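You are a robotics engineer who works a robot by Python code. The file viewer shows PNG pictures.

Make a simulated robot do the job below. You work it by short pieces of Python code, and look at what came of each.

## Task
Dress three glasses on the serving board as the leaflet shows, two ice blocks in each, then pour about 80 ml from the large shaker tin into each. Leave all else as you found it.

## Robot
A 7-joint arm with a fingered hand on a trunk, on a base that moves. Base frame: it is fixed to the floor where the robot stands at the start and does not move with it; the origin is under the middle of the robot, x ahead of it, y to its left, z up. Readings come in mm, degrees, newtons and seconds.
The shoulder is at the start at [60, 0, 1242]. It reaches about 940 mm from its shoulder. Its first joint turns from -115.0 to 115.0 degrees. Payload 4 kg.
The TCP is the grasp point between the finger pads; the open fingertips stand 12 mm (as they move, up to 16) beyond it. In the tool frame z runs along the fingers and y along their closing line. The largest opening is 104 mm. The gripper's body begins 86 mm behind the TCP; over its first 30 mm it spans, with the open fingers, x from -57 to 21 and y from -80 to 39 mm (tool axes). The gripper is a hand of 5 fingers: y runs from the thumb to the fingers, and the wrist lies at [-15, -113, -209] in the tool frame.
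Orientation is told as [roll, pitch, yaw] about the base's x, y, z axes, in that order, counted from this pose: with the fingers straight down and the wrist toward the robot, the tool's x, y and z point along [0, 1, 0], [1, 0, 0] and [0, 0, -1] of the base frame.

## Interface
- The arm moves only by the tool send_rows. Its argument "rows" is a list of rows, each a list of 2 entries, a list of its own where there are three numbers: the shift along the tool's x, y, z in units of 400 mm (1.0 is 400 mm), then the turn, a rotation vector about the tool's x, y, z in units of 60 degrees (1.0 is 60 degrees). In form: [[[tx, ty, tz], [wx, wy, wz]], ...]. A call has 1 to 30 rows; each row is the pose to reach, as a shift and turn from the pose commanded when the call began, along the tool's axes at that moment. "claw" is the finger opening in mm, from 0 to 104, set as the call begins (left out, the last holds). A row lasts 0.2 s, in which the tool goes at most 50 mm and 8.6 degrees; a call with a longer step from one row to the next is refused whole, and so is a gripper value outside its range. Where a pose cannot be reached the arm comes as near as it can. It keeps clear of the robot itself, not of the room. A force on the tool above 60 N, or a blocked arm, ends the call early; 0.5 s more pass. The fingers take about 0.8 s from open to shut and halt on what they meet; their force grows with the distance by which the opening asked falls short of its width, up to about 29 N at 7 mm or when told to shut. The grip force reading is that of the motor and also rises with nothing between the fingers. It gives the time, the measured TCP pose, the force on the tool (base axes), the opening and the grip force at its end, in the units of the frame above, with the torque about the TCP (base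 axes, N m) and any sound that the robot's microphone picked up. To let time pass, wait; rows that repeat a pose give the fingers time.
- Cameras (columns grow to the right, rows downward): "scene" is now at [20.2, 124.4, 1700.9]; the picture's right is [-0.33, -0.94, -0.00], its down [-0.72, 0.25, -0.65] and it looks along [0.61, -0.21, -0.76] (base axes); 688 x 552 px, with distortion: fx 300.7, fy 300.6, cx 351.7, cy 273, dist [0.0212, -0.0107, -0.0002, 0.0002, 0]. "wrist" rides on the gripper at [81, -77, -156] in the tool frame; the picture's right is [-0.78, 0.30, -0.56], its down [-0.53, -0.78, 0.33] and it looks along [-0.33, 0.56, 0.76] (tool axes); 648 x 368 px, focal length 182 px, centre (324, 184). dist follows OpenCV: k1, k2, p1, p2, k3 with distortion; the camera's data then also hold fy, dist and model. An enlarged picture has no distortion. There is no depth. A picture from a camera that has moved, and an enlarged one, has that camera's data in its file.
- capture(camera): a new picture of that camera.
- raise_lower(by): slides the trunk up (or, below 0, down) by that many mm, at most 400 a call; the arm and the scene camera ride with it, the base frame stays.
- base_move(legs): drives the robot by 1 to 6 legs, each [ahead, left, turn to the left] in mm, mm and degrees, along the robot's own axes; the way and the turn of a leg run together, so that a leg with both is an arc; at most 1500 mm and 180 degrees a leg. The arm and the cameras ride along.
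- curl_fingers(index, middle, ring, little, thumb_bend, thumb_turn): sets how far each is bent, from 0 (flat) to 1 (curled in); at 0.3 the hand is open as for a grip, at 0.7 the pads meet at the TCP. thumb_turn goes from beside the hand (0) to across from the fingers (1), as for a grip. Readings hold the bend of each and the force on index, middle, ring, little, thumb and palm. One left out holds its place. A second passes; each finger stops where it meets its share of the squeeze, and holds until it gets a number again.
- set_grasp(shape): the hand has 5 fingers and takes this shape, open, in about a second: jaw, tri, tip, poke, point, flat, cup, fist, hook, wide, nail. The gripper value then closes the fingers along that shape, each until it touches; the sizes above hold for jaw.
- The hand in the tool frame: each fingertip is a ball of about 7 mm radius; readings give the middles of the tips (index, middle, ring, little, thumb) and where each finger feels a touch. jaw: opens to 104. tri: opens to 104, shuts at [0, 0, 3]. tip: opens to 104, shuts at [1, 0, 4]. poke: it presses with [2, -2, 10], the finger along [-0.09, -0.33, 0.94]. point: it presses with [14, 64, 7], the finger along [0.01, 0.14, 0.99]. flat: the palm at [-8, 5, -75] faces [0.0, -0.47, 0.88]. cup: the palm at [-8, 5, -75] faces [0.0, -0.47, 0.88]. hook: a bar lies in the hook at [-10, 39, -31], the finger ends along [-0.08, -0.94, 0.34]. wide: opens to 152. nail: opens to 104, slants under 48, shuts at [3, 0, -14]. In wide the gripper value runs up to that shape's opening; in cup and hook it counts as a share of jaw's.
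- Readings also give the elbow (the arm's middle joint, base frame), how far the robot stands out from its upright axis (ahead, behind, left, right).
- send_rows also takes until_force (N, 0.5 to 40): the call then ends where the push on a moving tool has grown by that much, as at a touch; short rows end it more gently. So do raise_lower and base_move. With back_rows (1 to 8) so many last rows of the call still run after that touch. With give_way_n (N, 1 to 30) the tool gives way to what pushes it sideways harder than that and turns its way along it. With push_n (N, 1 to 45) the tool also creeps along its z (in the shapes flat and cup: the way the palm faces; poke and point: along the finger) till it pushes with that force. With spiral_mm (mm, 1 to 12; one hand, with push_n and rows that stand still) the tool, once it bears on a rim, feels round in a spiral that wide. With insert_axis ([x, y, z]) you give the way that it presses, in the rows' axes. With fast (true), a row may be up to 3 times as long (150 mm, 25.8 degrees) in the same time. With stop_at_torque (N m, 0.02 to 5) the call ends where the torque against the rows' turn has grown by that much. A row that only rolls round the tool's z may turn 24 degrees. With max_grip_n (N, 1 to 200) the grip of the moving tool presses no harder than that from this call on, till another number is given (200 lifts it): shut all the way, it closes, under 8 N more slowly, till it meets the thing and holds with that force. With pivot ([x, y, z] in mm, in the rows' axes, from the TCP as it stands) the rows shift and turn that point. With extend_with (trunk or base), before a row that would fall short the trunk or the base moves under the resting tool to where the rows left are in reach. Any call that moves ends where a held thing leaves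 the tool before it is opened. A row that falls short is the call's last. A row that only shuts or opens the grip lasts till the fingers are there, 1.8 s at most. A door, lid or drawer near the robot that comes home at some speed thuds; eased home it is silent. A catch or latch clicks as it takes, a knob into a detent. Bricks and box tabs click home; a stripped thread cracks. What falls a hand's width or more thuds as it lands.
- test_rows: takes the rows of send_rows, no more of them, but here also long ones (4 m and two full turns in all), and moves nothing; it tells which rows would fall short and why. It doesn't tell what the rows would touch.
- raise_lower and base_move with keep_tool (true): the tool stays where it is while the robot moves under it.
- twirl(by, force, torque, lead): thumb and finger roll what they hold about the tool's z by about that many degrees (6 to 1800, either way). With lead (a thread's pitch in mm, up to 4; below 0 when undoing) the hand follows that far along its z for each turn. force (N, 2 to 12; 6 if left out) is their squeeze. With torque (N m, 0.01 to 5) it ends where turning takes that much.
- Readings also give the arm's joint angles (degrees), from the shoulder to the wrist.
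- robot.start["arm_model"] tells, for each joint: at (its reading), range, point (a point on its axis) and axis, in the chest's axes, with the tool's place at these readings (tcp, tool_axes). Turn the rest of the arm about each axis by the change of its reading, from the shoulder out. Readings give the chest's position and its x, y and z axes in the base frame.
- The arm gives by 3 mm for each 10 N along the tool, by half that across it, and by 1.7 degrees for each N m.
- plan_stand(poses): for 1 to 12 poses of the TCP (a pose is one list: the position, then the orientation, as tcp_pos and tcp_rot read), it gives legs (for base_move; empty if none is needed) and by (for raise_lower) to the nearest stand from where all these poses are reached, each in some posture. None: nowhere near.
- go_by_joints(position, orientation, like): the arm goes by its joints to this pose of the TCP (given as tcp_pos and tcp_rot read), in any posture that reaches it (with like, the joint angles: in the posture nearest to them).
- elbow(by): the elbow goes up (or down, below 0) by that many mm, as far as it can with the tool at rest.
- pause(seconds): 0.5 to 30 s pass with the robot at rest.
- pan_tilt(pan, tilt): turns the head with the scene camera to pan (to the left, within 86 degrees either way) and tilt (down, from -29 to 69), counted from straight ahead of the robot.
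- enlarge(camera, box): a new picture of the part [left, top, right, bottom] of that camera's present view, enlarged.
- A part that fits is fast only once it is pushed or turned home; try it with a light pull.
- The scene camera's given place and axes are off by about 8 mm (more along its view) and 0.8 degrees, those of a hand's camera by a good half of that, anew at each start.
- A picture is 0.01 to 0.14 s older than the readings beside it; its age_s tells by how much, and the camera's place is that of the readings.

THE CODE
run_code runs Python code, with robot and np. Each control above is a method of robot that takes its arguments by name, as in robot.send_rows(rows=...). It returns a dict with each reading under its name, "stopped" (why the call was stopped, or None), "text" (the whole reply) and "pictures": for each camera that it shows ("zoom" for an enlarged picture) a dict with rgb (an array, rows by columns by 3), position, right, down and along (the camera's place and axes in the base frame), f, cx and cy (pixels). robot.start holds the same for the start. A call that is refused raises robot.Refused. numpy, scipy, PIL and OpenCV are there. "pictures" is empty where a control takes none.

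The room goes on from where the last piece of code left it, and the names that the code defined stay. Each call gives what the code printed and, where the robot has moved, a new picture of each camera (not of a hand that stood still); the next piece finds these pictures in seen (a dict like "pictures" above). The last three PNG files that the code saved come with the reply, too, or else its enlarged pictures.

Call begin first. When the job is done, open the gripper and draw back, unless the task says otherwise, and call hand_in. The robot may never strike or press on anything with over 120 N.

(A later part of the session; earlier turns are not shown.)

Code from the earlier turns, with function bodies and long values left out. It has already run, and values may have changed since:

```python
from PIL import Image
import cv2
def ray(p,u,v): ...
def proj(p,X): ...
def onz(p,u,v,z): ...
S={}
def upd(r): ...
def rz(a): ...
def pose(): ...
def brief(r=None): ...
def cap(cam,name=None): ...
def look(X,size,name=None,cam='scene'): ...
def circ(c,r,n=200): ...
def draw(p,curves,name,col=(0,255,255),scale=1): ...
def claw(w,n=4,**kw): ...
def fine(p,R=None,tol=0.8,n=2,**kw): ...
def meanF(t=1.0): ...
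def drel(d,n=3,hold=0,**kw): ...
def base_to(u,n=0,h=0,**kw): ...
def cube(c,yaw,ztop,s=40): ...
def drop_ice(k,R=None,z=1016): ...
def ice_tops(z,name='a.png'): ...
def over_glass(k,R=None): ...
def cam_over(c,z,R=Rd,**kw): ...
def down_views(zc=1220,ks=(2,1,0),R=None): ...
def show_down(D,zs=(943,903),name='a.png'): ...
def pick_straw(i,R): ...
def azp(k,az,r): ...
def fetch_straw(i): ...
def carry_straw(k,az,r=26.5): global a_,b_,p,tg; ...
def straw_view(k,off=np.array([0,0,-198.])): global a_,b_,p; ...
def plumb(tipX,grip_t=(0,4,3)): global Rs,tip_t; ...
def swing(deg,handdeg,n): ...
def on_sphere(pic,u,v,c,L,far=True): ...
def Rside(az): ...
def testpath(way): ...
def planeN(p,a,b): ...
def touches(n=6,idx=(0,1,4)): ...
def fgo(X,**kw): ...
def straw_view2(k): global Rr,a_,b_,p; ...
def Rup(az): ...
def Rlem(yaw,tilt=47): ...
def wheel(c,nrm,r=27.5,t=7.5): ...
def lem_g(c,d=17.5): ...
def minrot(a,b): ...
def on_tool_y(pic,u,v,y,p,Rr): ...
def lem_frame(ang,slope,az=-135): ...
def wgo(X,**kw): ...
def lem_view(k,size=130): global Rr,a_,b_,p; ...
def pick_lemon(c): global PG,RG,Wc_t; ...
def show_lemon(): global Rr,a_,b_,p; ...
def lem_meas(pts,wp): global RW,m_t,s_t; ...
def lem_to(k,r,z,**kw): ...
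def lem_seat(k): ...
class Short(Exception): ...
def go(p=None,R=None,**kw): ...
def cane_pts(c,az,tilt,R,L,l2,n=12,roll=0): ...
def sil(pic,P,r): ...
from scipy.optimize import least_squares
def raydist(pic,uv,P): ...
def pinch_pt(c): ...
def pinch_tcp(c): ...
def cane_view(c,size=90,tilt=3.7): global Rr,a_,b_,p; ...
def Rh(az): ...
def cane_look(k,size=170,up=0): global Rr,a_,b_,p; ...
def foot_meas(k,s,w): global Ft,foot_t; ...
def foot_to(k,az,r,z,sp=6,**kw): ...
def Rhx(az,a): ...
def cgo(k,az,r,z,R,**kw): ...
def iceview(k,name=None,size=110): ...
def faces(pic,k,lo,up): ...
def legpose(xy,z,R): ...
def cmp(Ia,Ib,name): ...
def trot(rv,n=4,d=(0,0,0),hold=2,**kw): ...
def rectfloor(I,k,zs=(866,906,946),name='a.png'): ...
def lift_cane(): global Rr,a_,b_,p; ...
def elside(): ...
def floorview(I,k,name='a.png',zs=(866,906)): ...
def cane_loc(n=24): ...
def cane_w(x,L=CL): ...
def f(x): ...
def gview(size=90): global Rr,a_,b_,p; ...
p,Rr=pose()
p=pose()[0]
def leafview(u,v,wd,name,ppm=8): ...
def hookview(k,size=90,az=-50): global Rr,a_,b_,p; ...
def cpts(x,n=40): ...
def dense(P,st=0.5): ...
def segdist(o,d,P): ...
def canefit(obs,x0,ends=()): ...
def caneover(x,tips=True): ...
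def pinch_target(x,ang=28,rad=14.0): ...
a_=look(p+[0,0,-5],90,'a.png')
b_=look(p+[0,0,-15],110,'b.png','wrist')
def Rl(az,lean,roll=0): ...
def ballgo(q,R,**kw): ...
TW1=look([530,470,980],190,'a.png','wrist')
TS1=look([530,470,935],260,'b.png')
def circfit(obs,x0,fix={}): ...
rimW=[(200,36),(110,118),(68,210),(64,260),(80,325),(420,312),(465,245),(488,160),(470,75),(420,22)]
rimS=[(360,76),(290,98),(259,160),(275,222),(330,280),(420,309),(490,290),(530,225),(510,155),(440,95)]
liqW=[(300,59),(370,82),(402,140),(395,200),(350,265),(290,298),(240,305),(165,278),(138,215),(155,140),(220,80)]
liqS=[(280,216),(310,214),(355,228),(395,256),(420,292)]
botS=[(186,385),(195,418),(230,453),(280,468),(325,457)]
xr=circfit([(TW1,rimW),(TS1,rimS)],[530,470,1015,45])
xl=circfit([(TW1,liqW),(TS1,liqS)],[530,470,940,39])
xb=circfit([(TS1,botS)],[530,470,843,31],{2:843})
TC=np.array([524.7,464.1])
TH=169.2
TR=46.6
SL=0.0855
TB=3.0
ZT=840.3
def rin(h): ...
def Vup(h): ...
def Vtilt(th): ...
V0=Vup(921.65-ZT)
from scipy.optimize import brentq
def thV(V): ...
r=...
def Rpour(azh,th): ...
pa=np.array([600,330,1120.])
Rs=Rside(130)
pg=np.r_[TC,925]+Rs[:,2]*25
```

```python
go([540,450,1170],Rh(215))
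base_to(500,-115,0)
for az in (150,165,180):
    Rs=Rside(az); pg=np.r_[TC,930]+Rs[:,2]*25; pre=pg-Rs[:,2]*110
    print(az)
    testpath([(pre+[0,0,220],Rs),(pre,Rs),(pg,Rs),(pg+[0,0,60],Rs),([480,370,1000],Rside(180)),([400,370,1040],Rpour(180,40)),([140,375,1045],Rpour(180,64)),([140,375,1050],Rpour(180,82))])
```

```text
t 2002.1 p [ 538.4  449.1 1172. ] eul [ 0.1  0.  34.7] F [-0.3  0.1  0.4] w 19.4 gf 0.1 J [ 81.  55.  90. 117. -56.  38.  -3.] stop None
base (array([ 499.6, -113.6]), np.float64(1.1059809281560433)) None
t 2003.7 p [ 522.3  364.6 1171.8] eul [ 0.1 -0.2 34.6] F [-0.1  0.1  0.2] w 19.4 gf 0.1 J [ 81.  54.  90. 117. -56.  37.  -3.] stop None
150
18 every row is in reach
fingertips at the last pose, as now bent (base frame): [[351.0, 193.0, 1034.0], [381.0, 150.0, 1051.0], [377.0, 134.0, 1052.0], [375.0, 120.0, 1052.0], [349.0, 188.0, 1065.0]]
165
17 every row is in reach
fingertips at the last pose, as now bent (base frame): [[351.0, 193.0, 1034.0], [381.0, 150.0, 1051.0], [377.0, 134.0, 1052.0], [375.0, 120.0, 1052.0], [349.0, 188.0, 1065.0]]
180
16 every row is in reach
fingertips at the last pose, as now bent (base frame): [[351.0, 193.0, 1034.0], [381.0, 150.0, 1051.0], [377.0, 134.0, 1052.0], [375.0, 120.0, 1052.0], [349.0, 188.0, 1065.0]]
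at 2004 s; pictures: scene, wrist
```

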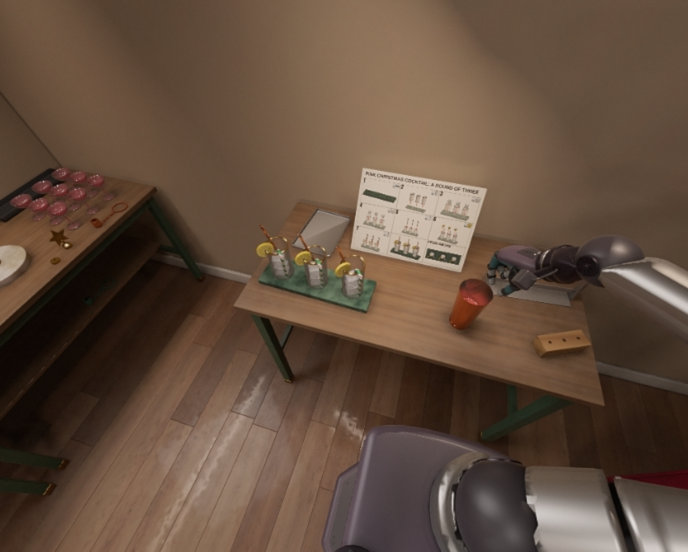

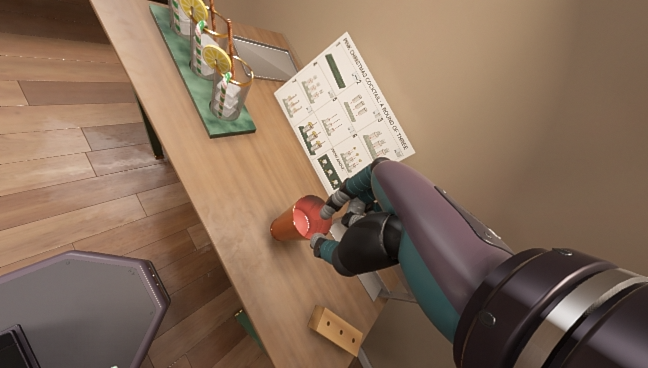

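```python
upd(robot.pan_tilt(pan=-60,tilt=45)); I=cap('scene'); Image.fromarray(I['rgb']).save('a.png')
upd(robot.pan_tilt(pan=5,tilt=52))
upd(robot.set_grasp(shape='jaw')); claw(104,3,max_grip_n=200)
Rs=Rside(150); pg=np.r_[TC,930]+Rs[:,2]*25; pre=pg-Rs[:,2]*110
go(pre+[0,0,240],Rs,astep=6); elside()
print(S['fingertips'],S['stands out'])
```

```text
t 2013.6 p [ 597.8  420.7 1170. ] eul [161.6  89.7 131.7] F [0.4 0.5 0.4] w 94.4 gf 0.1 J [102. 110.  81. 116. -29.   7.   7.] stop None
elbow [ 822.2 -118.  1149.2] right of plane 289
[[6.2, 58.8, 2.7], [-10.9, 58.6, 3.5], [-27.9, 60.6, -0.6], [-42.8, 55.9, -19.2], [0.4, -59.5, 1.2]] [595.0, 276.0, 276.0, 397.0]
at 2014 s; pictures: scene, wrist, a.png
```

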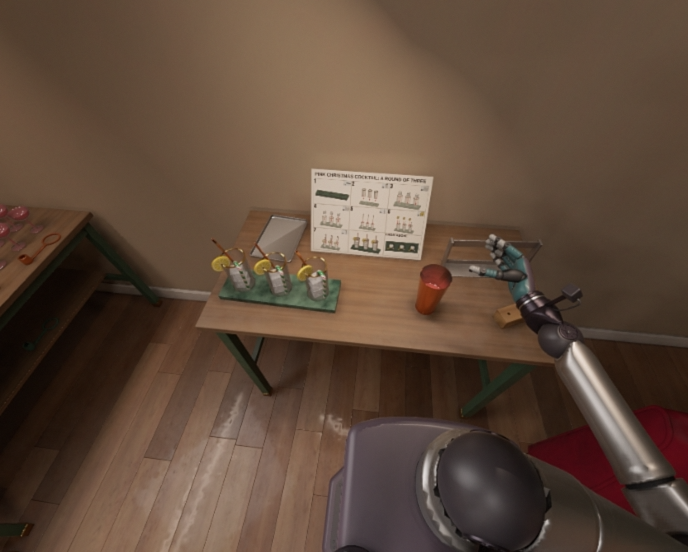

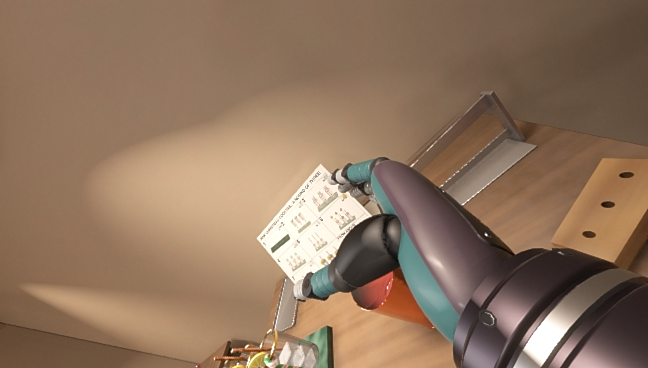

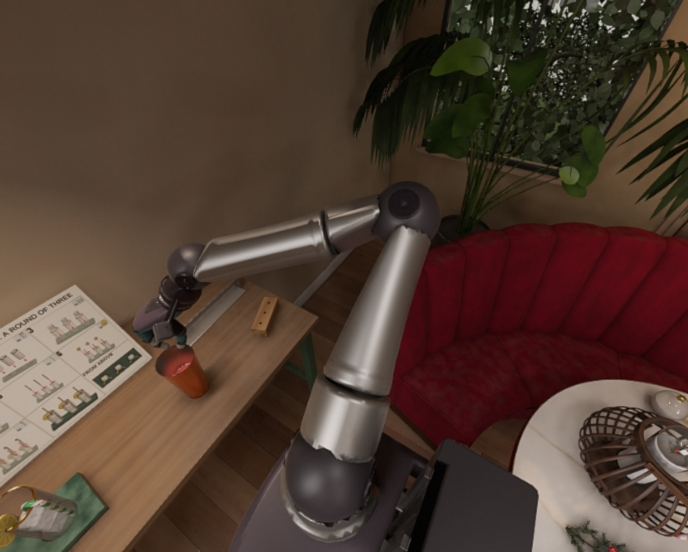

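```python
print(I['position'])
for nm,uv in dict(tl=(515,460),tb=(540,410),tt=(610,381),tf=(520,500),lan_l=(580,440),lan_t=(620,408),sofa=(420,290),sofa2=(430,245),seat=(440,445)).items():
    print(nm,[onz(I,*uv,z)[:2].round(0).tolist() for z in (450,750,900,1050)])
upd(robot.pan_tilt(pan=-85,tilt=52)); I2=cap('scene'); Image.fromarray(I2['rgb']).save('a.png')
upd(robot.pan_tilt(pan=5,tilt=52));
```

```text
[ 426.3 -127.  1726.9]
tl [[995.0, -489.0], [862.0, -404.0], [795.0, -361.0], [728.0, -319.0]]
tb [[1237.0, -541.0], [1047.0, -444.0], [951.0, -395.0], [856.0, -346.0]]
tt [[1532.0, -783.0], [1272.0, -629.0], [1142.0, -552.0], [1012.0, -475.0]]
tf [[879.0, -526.0], [773.0, -432.0], [720.0, -386.0], [666.0, -339.0]]
lan_l [[1197.0, -687.0], [1016.0, -556.0], [925.0, -490.0], [835.0, -424.0]]
lan_t [[1419.0, -820.0], [1185.0, -657.0], [1069.0, -575.0], [952.0, -494.0]]
sofa [[1594.0, 130.0], [1320.0, 69.0], [1182.0, 39.0], [1045.0, 9.0]]
sofa2 [[1998.0, 226.0], [1629.0, 143.0], [1444.0, 102.0], [1259.0, 60.0]]
seat [[898.0, -237.0], [787.0, -211.0], [732.0, -198.0], [676.0, -185.0]]
at 2020 s; pictures: scene, wrist, a.png
```

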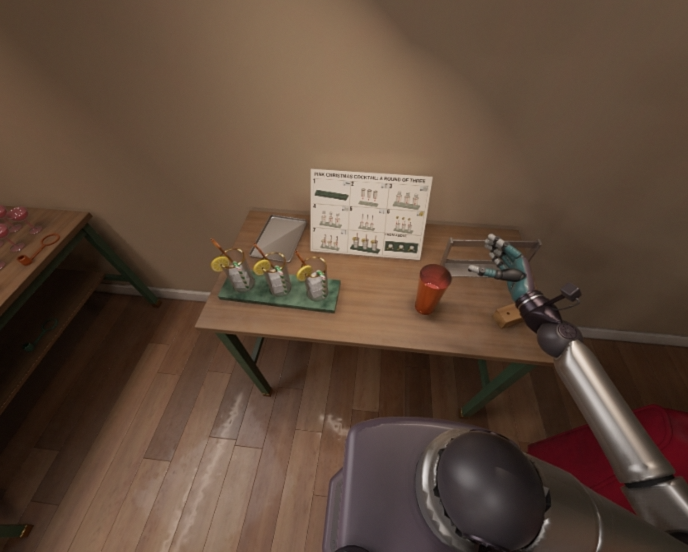

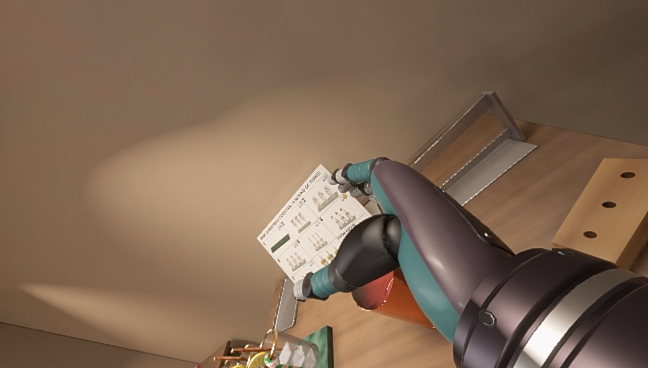

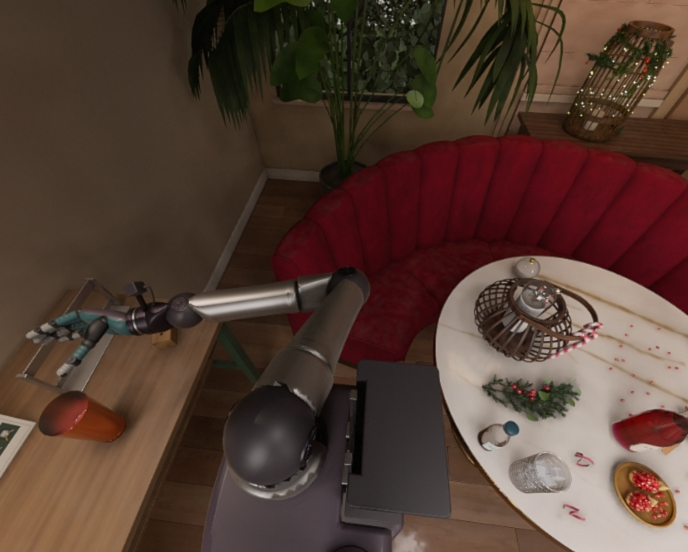

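```python
claw(104,4)
go(pre+[0,0,80],Rs,step=25); elside()
fine(pre,Rs,step=15,until_force=5)
elside(); print(S['gripper_width'],S['fingertips'])
def tinview(size=260):
    global a_,b_,p,Rr
    p,Rr=pose(); X=np.r_[TC,940]*0.6+p*0.4
    a_=look(X,size,'a.png'); b_=look(X,size*1.2,'b.png','wrist')
tinview(330)
```

```text
t 2027.3 p [ 598.9  422.6 1011.1] eul [161.6  89.7 131.8] F [-0.5  0.2 -0.2] w 94.4 gf 0.0 J [ 89. 103.  51. 100.  67.  35. -90.] stop None
elbow [ 838.3  -46.3 1191.9] right of plane 257
t 2031.2 p [598.3 421.1 929.5] eul [-63.4  89.8 -93.6] F [ 0.1 -0.3  0.1] w 94.4 gf 0.1 J [ 86. 111.  46.  89.  63.  41. -90.] stop None
elbow [ 824.9  -27.  1145. ] right of plane 235
94.4 [[6.2, 58.8, 2.7], [-10.9, 58.6, 3.5], [-27.9, 60.6, -0.6], [-42.8, 55.9, -19.2], [0.4, -59.5, 1.2]]
at 2032 s; pictures: scene, wrist, a.png, b.png
```

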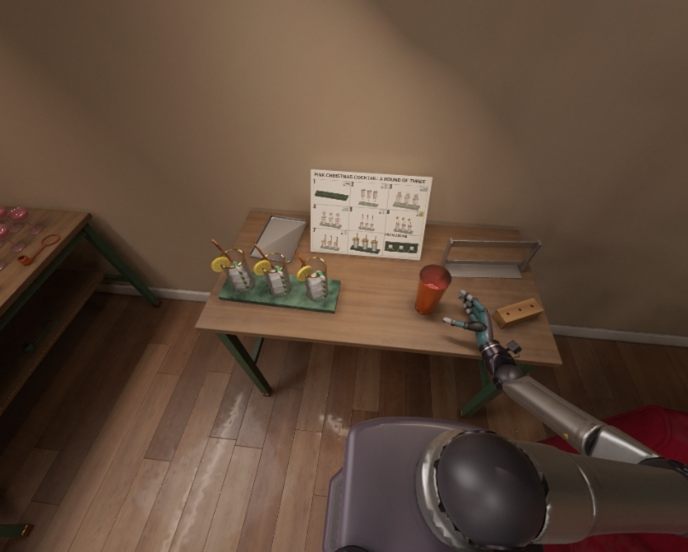

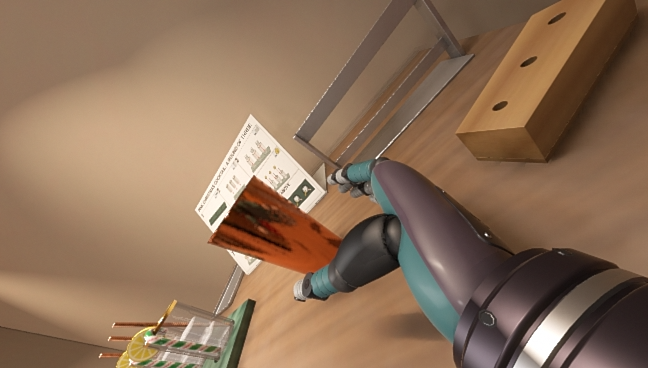

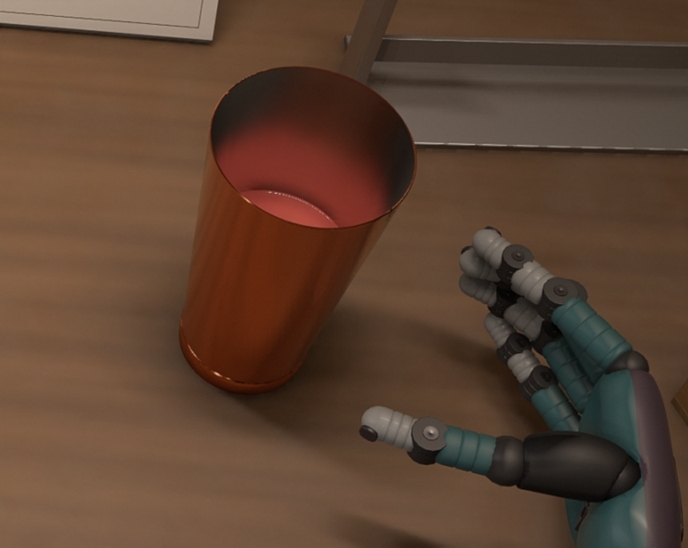

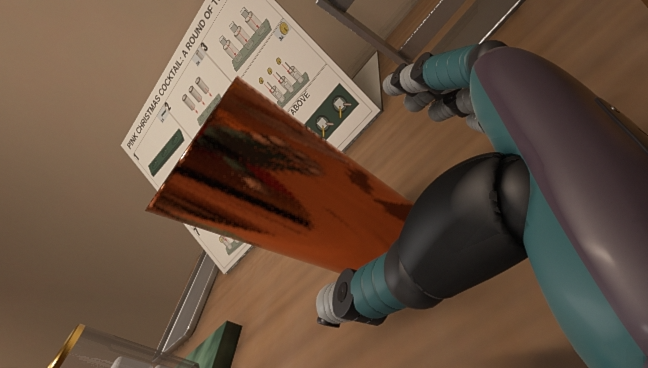

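```python
def handplan(name='a.png',xs=2,circles=((0,0),(0,-15),(0,-28)),r=39.9,ppm=4):
    p,Rr=pose(); I=look(p+Rr@np.array([0,0,-25]),260,None)
    yy,zz=np.meshgrid((np.arange(200*ppm)-100*ppm)/ppm,(60*ppm-np.arange(200*ppm))/ppm)
    P=p+xs*Rr[:,0]+yy[...,None]*Rr[:,1]+zz[...,None]*Rr[:,2]
    q=proj(I,P.reshape(-1,3)).reshape(200*ppm,200*ppm,2).astype(np.float32)
    im=cv2.remap(I['rgb'],q[...,0],q[...,1],cv2.INTER_CUBIC); im=np.clip(im*1.5,0,255).astype(np.uint8)
    for y,z in circles: cv2.circle(im,(int((100+y)*ppm),int((60-z)*ppm)),int(r*ppm),(0,255,255),1,cv2.LINE_AA)
    for t in S['fingertips']: cv2.drawMarker(im,(int((100+t[1])*ppm),int((60-t[2])*ppm)),(255,255,0),cv2.MARKER_CROSS,8,1)
    cv2.drawMarker(im,(100*ppm,60*ppm),(0,255,255),cv2.MARKER_CROSS,12,1)
    Image.fromarray(im).save(name)
handplan()
```

```text
at 2034 s; pictures: a.png
```

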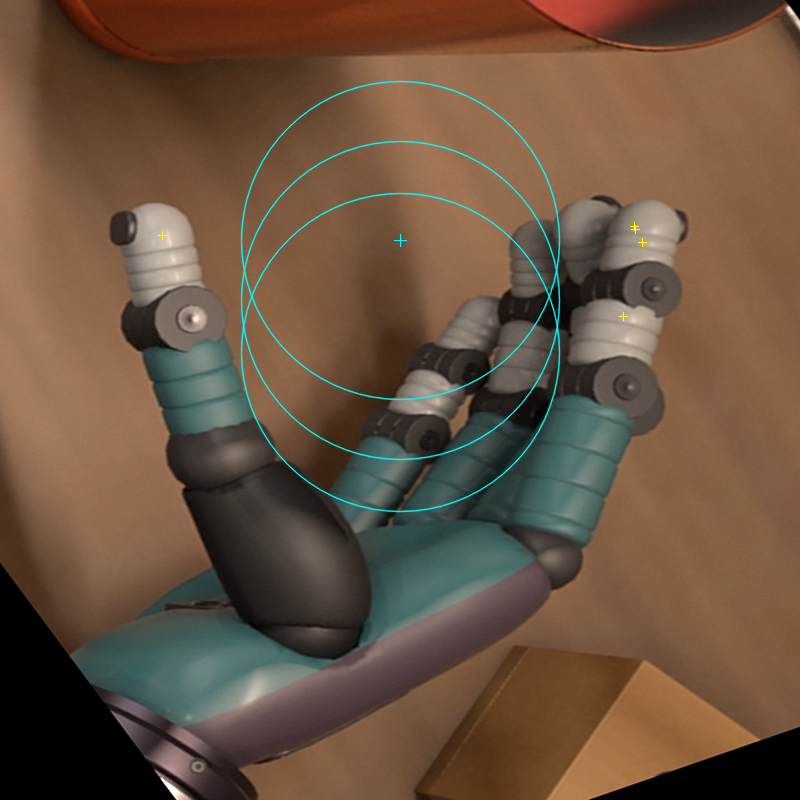

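```python
Rs=Rside(150); ct=np.array([0,2.5,-23.])
pg=np.r_[TC,930]-Rs@ct
fine(pg-Rs[:,2]*60,Rs,step=10,until_force=2.5)
drel(pg-pose()[0],n=14,hold=1,until_force=1.6)
print(Rs.T@(pose()[0]-pg),S.get('touch'),S['finger forces'])
handplan('c.png',circles=((2.5,-23),)); tinview(300)
```

```text
t 2040.1 p [555.  444.3 929. ] eul [153.4  89.8 123.8] F [0.2 1.  0.1] w 94.4 gf 0.1 J [ 81. 113.  48.  90.  70.  39. -98.] stop None
t 2044.1 p [503.4 474.  932.4] eul [153.4  89.8 123.8] F [ 1.  -0.6  0.3] w 93.9 gf 0.1 J [  71.  114.   49.   89.   84.   40. -109.] stop None
[2.4 0.4 0.3] [[9.3, 37.8, -40.9], None, None, None, None] [0.7, 0.1, 0.0, 0.0, 0.0, 0.1]
at 2045 s; pictures: scene, wrist, c.png, a.png, b.png
```

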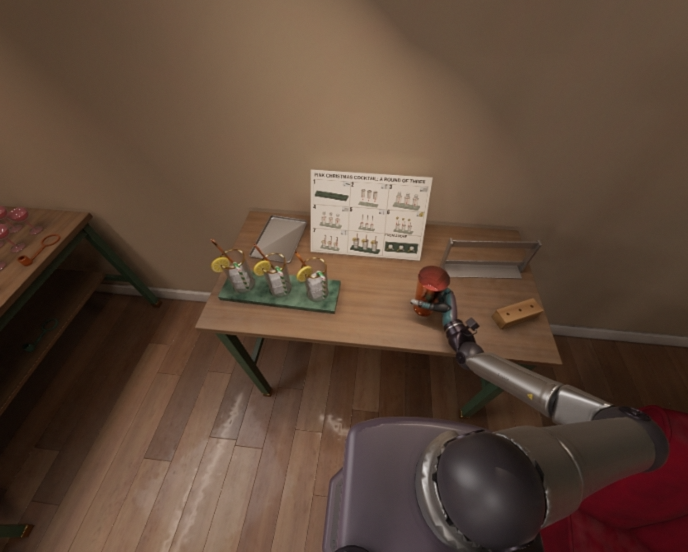

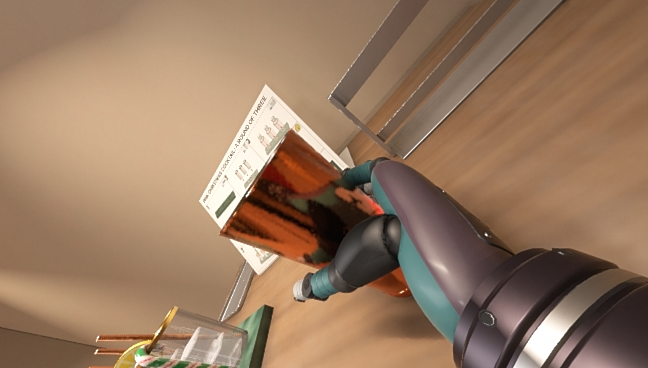

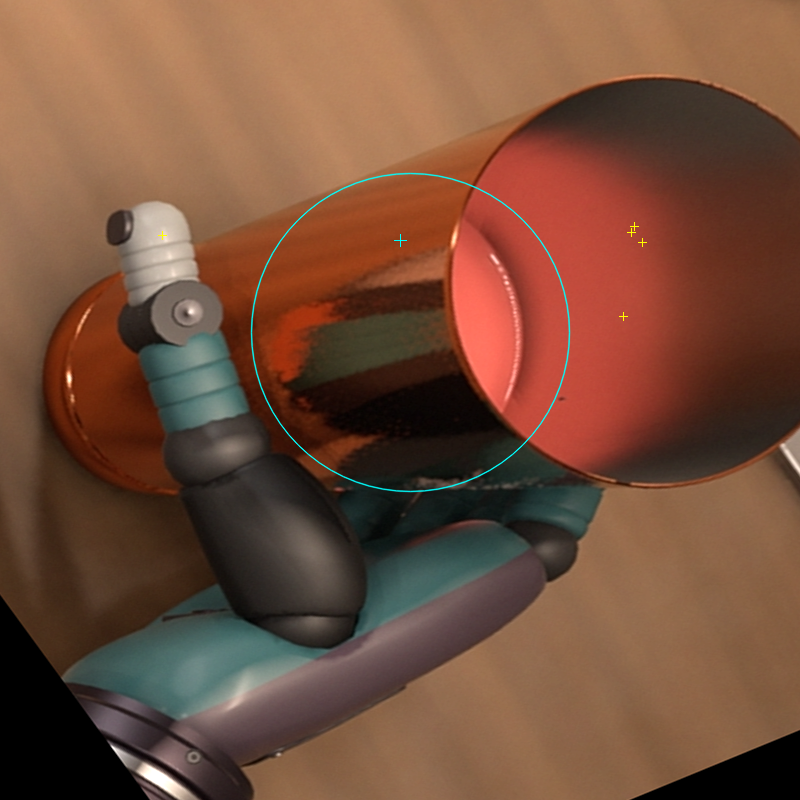

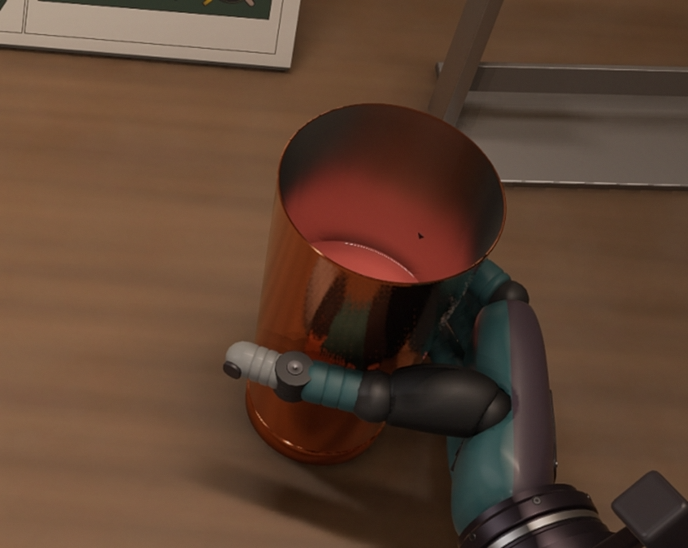

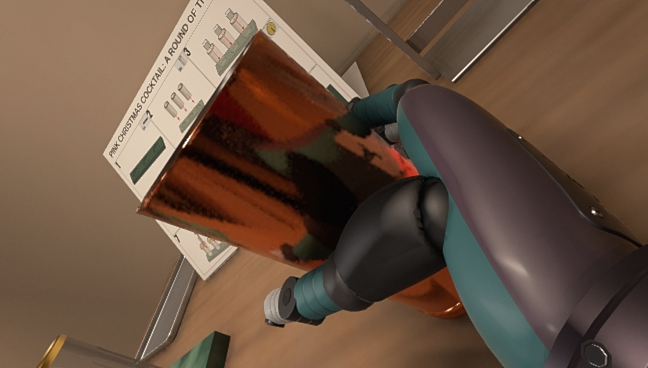

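```python
drel(Rs[:,1]*1.0-Rs[:,2]*1.0+[0,0,-1.5],n=2,hold=1)
claw(0,8,max_grip_n=8); brief()
touches(3,(0,1,2,3,4)); print(S['bend'])
handplan('c.png',circles=((1.5,-22),)); tinview(300)
```

```text
t 2048.3 p [504.5 473.5 929.5] eul [153.4  89.8 123.8] F [-0.4 -1.1 -0.2] w 93.6 gf 0.2 J [  71.  114.   48.   89.   84.   41. -108.] stop None
t 2051.2 p [504.6 473.  929.8] eul [153.4  89.8 123.7] F [-0.7 -2.2  0. ] w 71.6 gf 8.1 J [  71.  114.   48.   89.   84.   41. -108.] stop None
touch [[7.7, 37.8, -19.9], [-11.1, 28.6, 1.0], [-26.9, 29.2, -2.0], [nan, nan, nan], [1.8, -40.2, -29.0]] tips [[6.1, 37.3, 3.7], [-10.7, 32.9, 4.2], [-27.5, 33.7, -0.6], [-43.0, 57.4, -19.4], [0.2, -48.9, 3.0]] w 71.6 ff [3.8, 2.6, 1.6, 0.1, 9.4, 0.1]
[0.46, 0.5, 0.5, 0.3, 0.37, 0.98]
at 2053 s; pictures: scene, wrist, c.png, a.png, b.png
```

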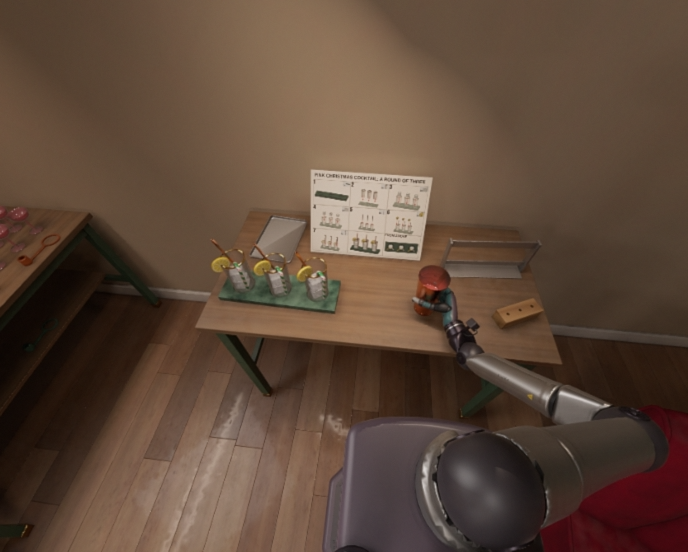

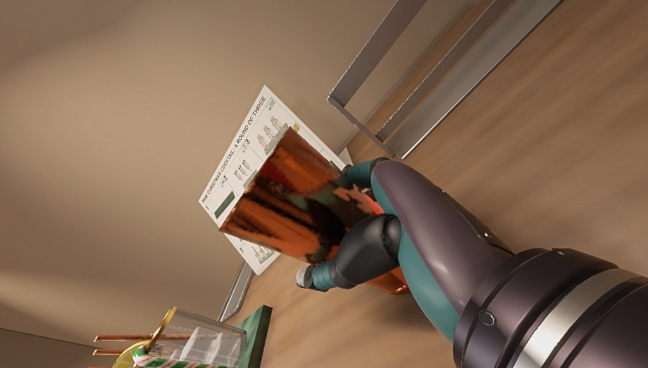

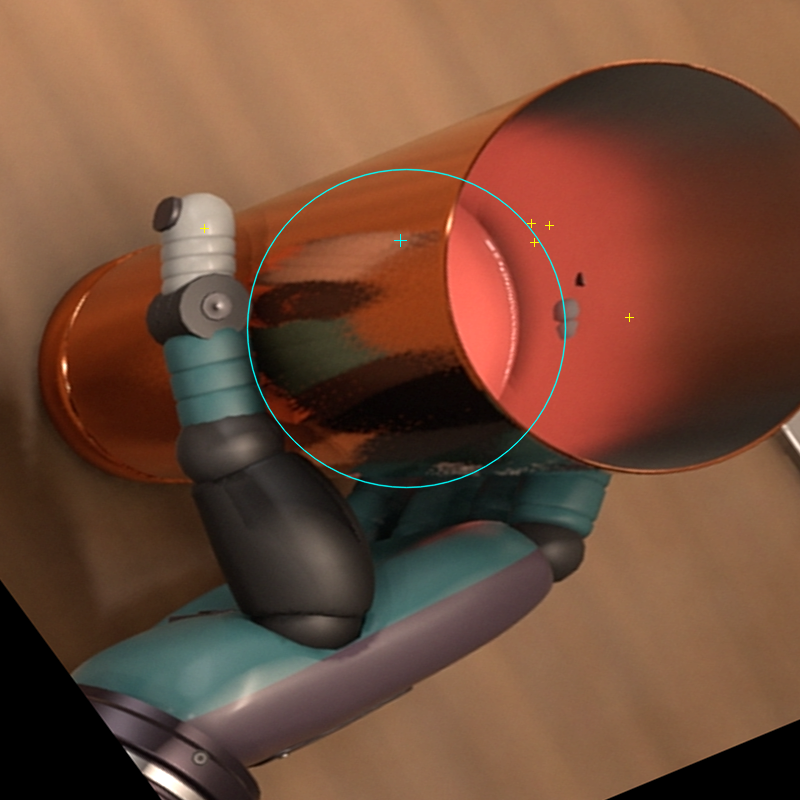

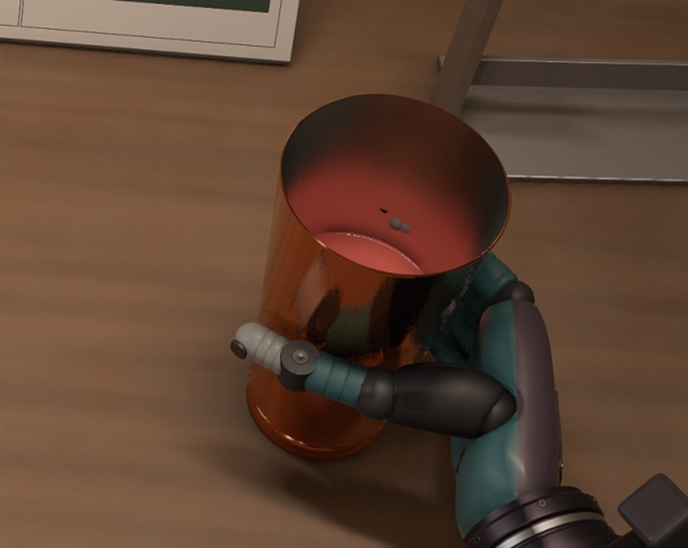

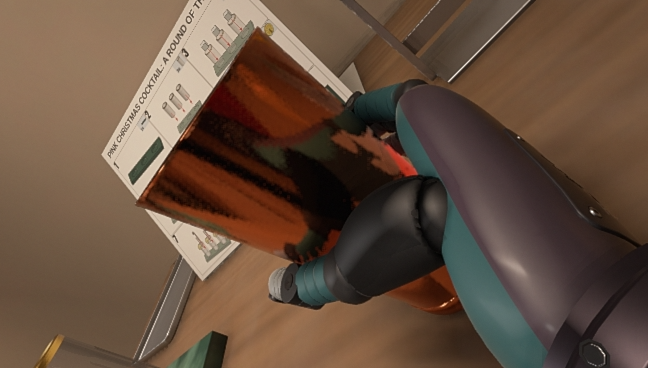

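```python
claw(88,5); brief()
F0=meanF(10); print('tare',F0)
claw(0,8,max_grip_n=20); brief()
touches(3,(0,1,2,4)); print(S['bend'])
drel([0,0,6],n=3); drel([0,0,24],n=5,hold=1)
touches(3,(0,1,2,4)); print(meanF(5),S['wrist_torque'])
tinview(300)
```

```text
t 2054.7 p [504.7 473.5 929.6] eul [153.4  89.8 123.8] F [ 0.7  0.4 -0.1] w 89.0 gf 0.2 J [  71.  114.   48.   89.   84.   41. -108.] stop None
tare [0.  0.1 0.1]
t 2067.0 p [504.7 473.3 929.8] eul [-135.    89.9 -164.6] F [1.6 1.1 0.5] w 60.1 gf 20.2 J [  71.  114.   48.   89.   84.   40. -108.] stop None
touch [[7.8, 39.0, -19.6], [-10.5, 30.5, 2.1], [-27.2, 30.1, -1.8], [2.2, -40.6, -20.7]] tips [[5.2, 37.6, 3.9], [-11.2, 34.3, 3.8], [-28.1, 33.5, -0.4], [1.2, -40.9, 2.6]] w 60.0 ff [9.0, 6.4, 3.7, 6.8, 25.3, 0.0]
[0.47, 0.49, 0.5, 0.44, 0.46, 0.99]
t 2069.7 p [505.6 472.8 933.9] eul [-123.7   89.6 -153.3] F [-0.5  1.  -4.9] w 60.0 gf 20.1 J [  72.  113.   49.   90.   84.   40. -108.] stop None
t 2071.2 p [504.6 473.7 961.9] eul [ -90.    89.7 -119.6] F [ 0.   0.1 -4.4] w 59.8 gf 19.3 J [  73.  111.   50.   94.   87.   37. -111.] stop None
touch [[7.9, 39.0, -18.9], [-10.9, 30.1, 1.9], [-26.7, 30.6, -1.9], [0.0, -40.3, -21.4]] tips [[5.1, 38.3, 3.9], [-11.2, 34.3, 3.8], [-27.0, 34.8, -0.2], [-0.5, -40.5, 1.2]] w 59.8 ff [10.2, 6.9, 3.9, 2.6, 22.8, 0.0]
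[ 0. -0. -5.] [0.06, 0.04, -0.01]
at 2078 s; pictures: scene, wrist, a.png, b.png
```

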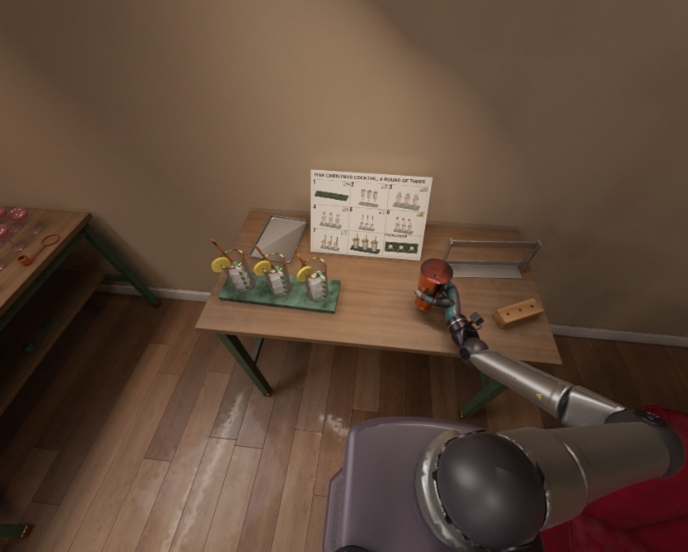

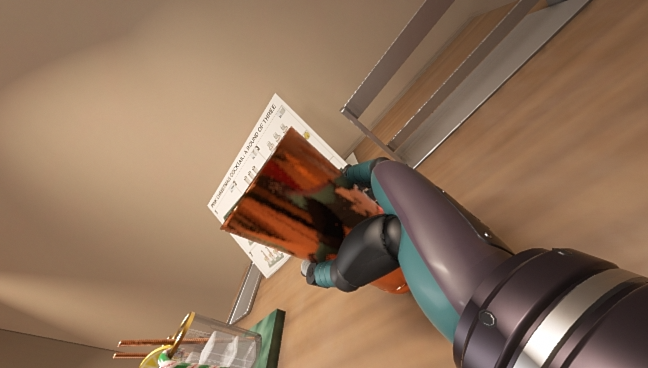

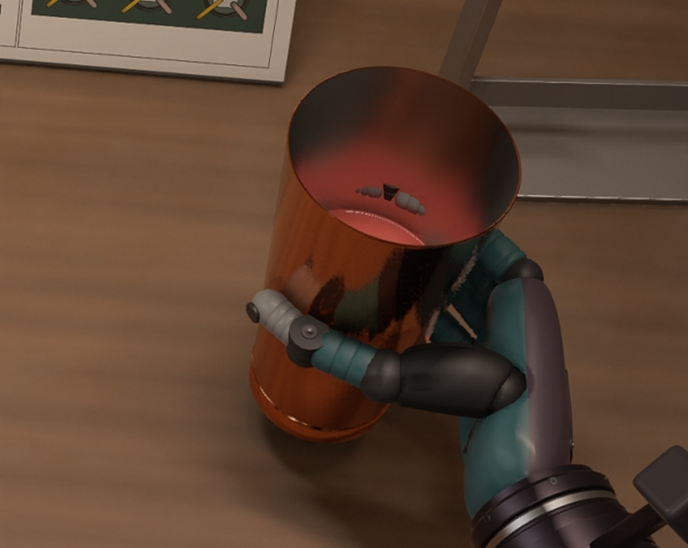

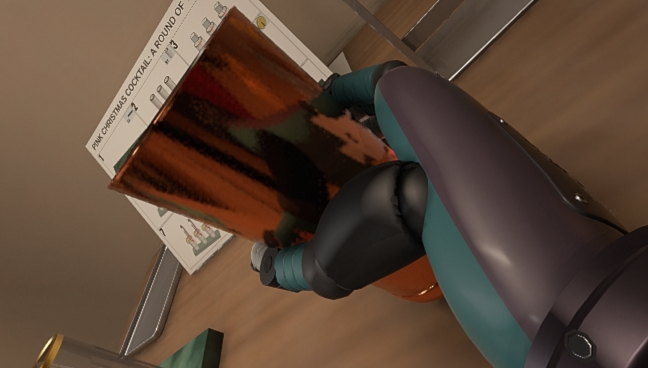

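```python
def tin_axes(x):
    a=np.array([1,np.tan(np.radians(x[3])),np.tan(np.radians(x[4]))]); a/=np.linalg.norm(a)
    e1=np.array([0,1.,0]); e1-=a*(e1@a); e1/=np.linalg.norm(e1); return a,e1,np.cross(a,e1)
def tin_circ(x,h,r,n=180):
    a,e1,e2=tin_axes(x); t=np.linspace(0,2*np.pi,n+1)
    return x[:3]+(h-TH)*a+r*(np.cos(t)[:,None]*e1+np.sin(t)[:,None]*e2)
def rout(h): return TR-SL*(TH-h)
def tinfit(obs,x0,p,Rr):
    rays=[(kind,Rr.T@(o-p),Rr.T@d) for pic,kind,L in obs for o,d in [ray(pic,*uv) for uv in L]]
    def f(x):
        a,e1,e2=tin_axes(x); out=[]
        for kind,o,d in rays:
            if kind=='side':
                n=np.cross(d,a); sn=np.linalg.norm(n); n/=sn; dist=abs((o-x[:3])@n)
                t=np.linalg.lstsq(np.c_[d,-a],x[:3]-o,rcond=None)[0][1]; out.append(dist-rout(TH+t))
            else:
                C=tin_circ(x,*{'rim':(TH,TR),'bot':(2.7,32.8)}[kind]); M=np.eye(3)-np.outer(d,d); Q=(C-o)@M
                A_=Q[:-1]; B_=Q[1:]-A_; t=np.clip(-(A_*B_).sum(1)/((B_*B_).sum(1)+1e-9),0,1); E=A_+t[:,None]*B_; i=np.linalg.norm(E,axis=1).argmin()
                out.append(np.cross(E[i],B_[i]/np.linalg.norm(B_[i]))@d)
        return np.array(out)
    s=least_squares(f,np.array(x0,float),loss='soft_l1',f_scale=0.7); print('tin',s.x.round(2).tolist(),'rms',np.sqrt(np.mean(s.fun**2)).round(2)); return s.x
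def tincurves(x,p,Rr): return [p+tin_circ(x,TH,TR)@Rr.T,p+tin_circ(x,2.7,32.8)@Rr.T]
obs=[(a_,'rim',[(383,67),(325,82),(289,135),(300,180),(350,227),(420,246),(480,235),(521,175),(505,122),(450,80)]),
     (a_,'bot',[(250,385),(265,415),(300,436),(335,441),(370,428)]),(a_,'side',[(276,215),(265,280)]),
     (b_,'rim',[(130,150),(165,92),(205,37),(108,186),(235,7)]),(b_,'side',[(270,37),(315,76),(150,203),(200,224),(240,241)]),(b_,'bot',[(420,301),(440,296)])]
XT=tinfit(obs,[79,-1,-20,0,0],p,Rr)
draw(a_,tincurves(XT,p,Rr),'a.png',scale=1.4); draw(b_,tincurves(XT,p,Rr),'b.png',scale=1.5)
def weigh(n=1,t=30):
    v=[upd(robot.pause(seconds=t))['mean force'][2] for i in range(n)]; print('weigh',v,round(float(np.mean(v)),3)); return -float(np.mean(v))
W0=weigh(2)
touches(2,(0,1,2,3,4))
I_=look(np.r_[TC,940]*0.6+p*0.4,360,None,'wrist'); draw(I_,tincurves(XT,*pose()),'c.png',scale=1.5);
```

```text
tin [80.73, -1.52, -20.51, 0.88, -0.18] rms 0.83
weigh [-5.06, -5.08] -5.07
touch [[8.2, 40.5, -18.8], [-10.7, 30.0, 2.3], [-26.6, 31.1, -2.0], [-43.9, 31.8, -30.0], [2.2, -40.0, -21.2]] tips [[5.7, 38.7, 4.0], [-10.6, 34.6, 4.3], [-27.5, 34.9, -0.3], [-43.3, 44.6, -12.8], [0.9, -39.8, 2.7]] w 60.8 ff [10.5, 7.0, 3.7, 5.1, 24.6, 0.0]
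at 2139 s; pictures: scene, wrist, a.png, b.png, c.png
```

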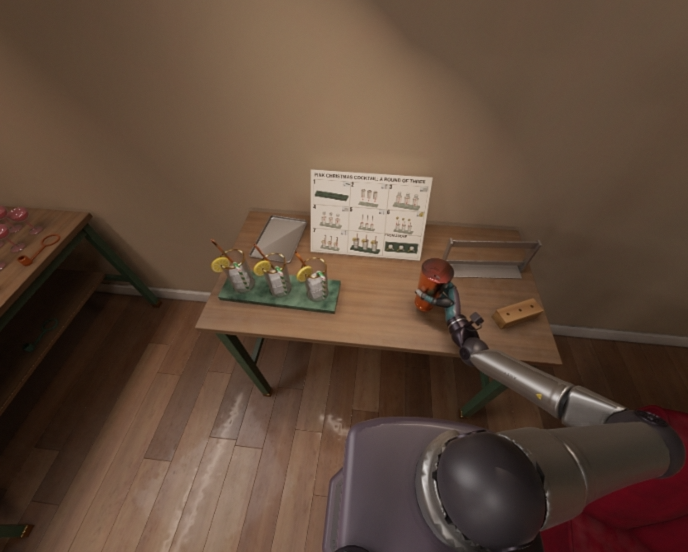

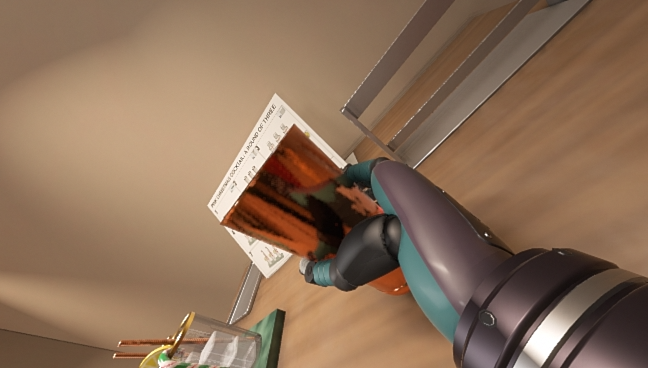

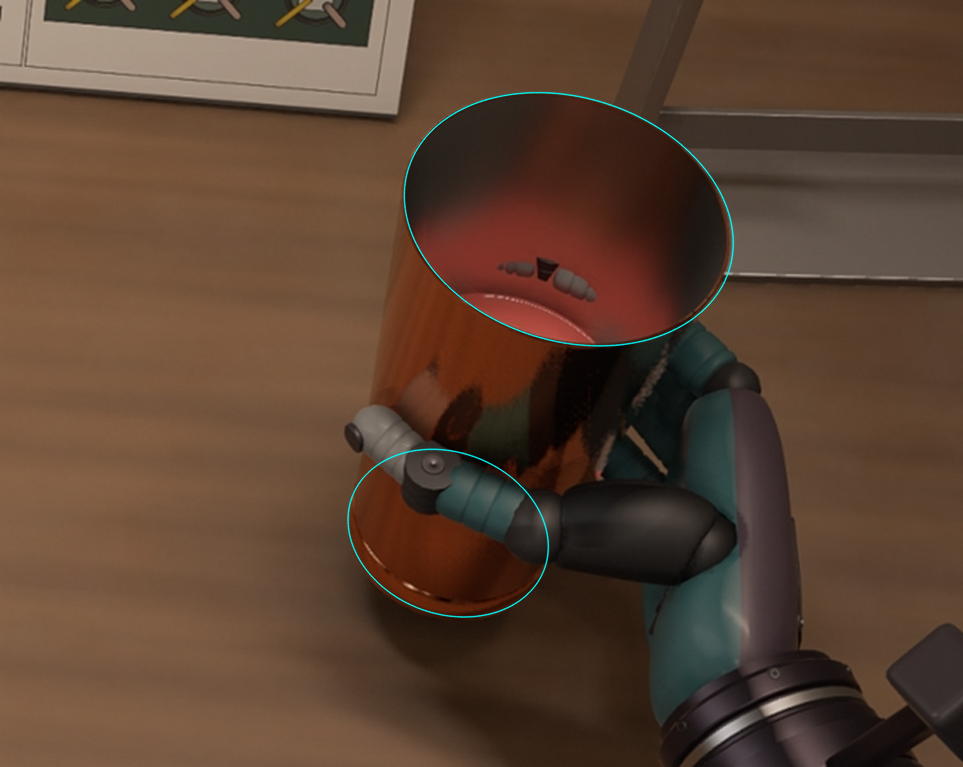

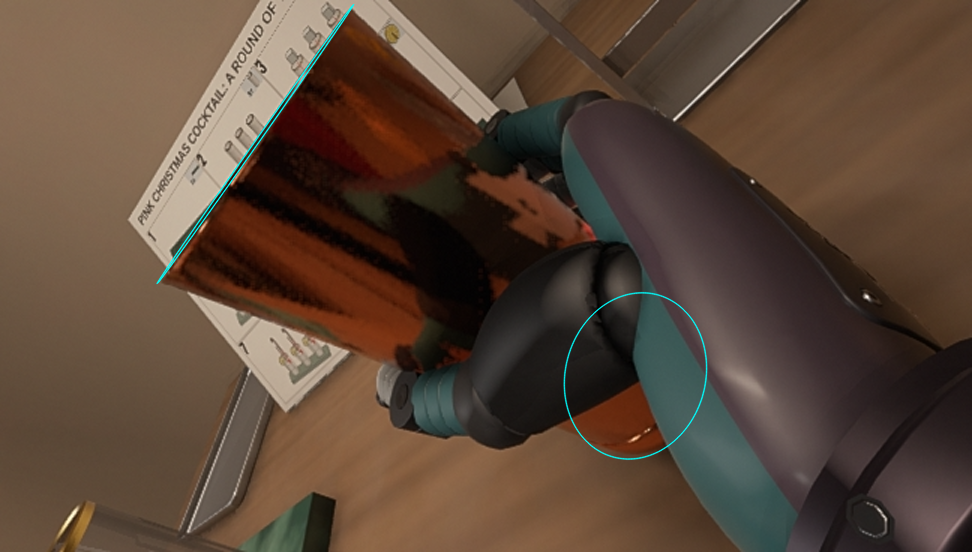

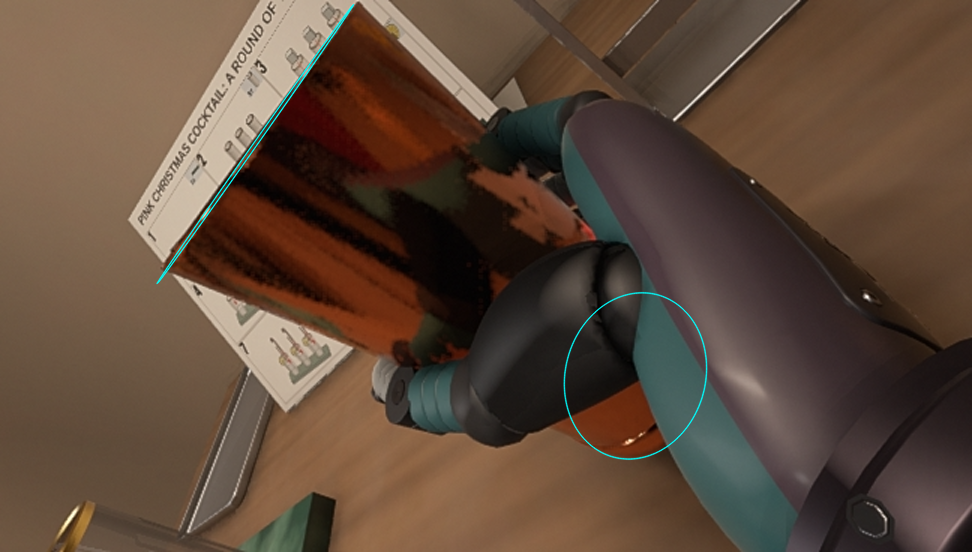

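```python
def tinpic(): 
    p,Rr=pose(); return look(p+Rr@np.array([15,0,-15.]),300,None,'wrist')
Ia=tinpic(); print(S['bend'],S['finger forces'])
upd(robot.pause(seconds=30)); Ib=tinpic(); print(S['bend'],S['finger forces'],S['fingertips'])
def diffpic(Ia,Ib,name):
    g=lambda I:cv2.cvtColor(I['rgb'],cv2.COLOR_RGB2GRAY)
    im=np.dstack([g(Ia),g(Ib),g(Ib)]); Image.fromarray(cv2.resize(np.clip(im*1.6,0,255).astype(np.uint8),None,fx=1.8,fy=1.8,interpolation=cv2.INTER_CUBIC)).save(name)
diffpic(Ia,Ib,'a.png')
```

```text
[0.46, 0.49, 0.49, 0.42, 0.46, 0.99] [10.5, 7.0, 3.7, 5.1, 24.6, 0.0]
[0.46, 0.49, 0.49, 0.41, 0.45, 0.99] [11.4, 7.9, 4.5, 0.7, 24.1, 0.0] [[5.6, 38.2, 4.4], [-11.7, 34.0, 3.7], [-27.5, 35.0, 0.7], [-42.7, 47.2, -13.7], [-0.5, -40.2, 3.6]]
at 2169 s; pictures: scene, wrist, a.png
```

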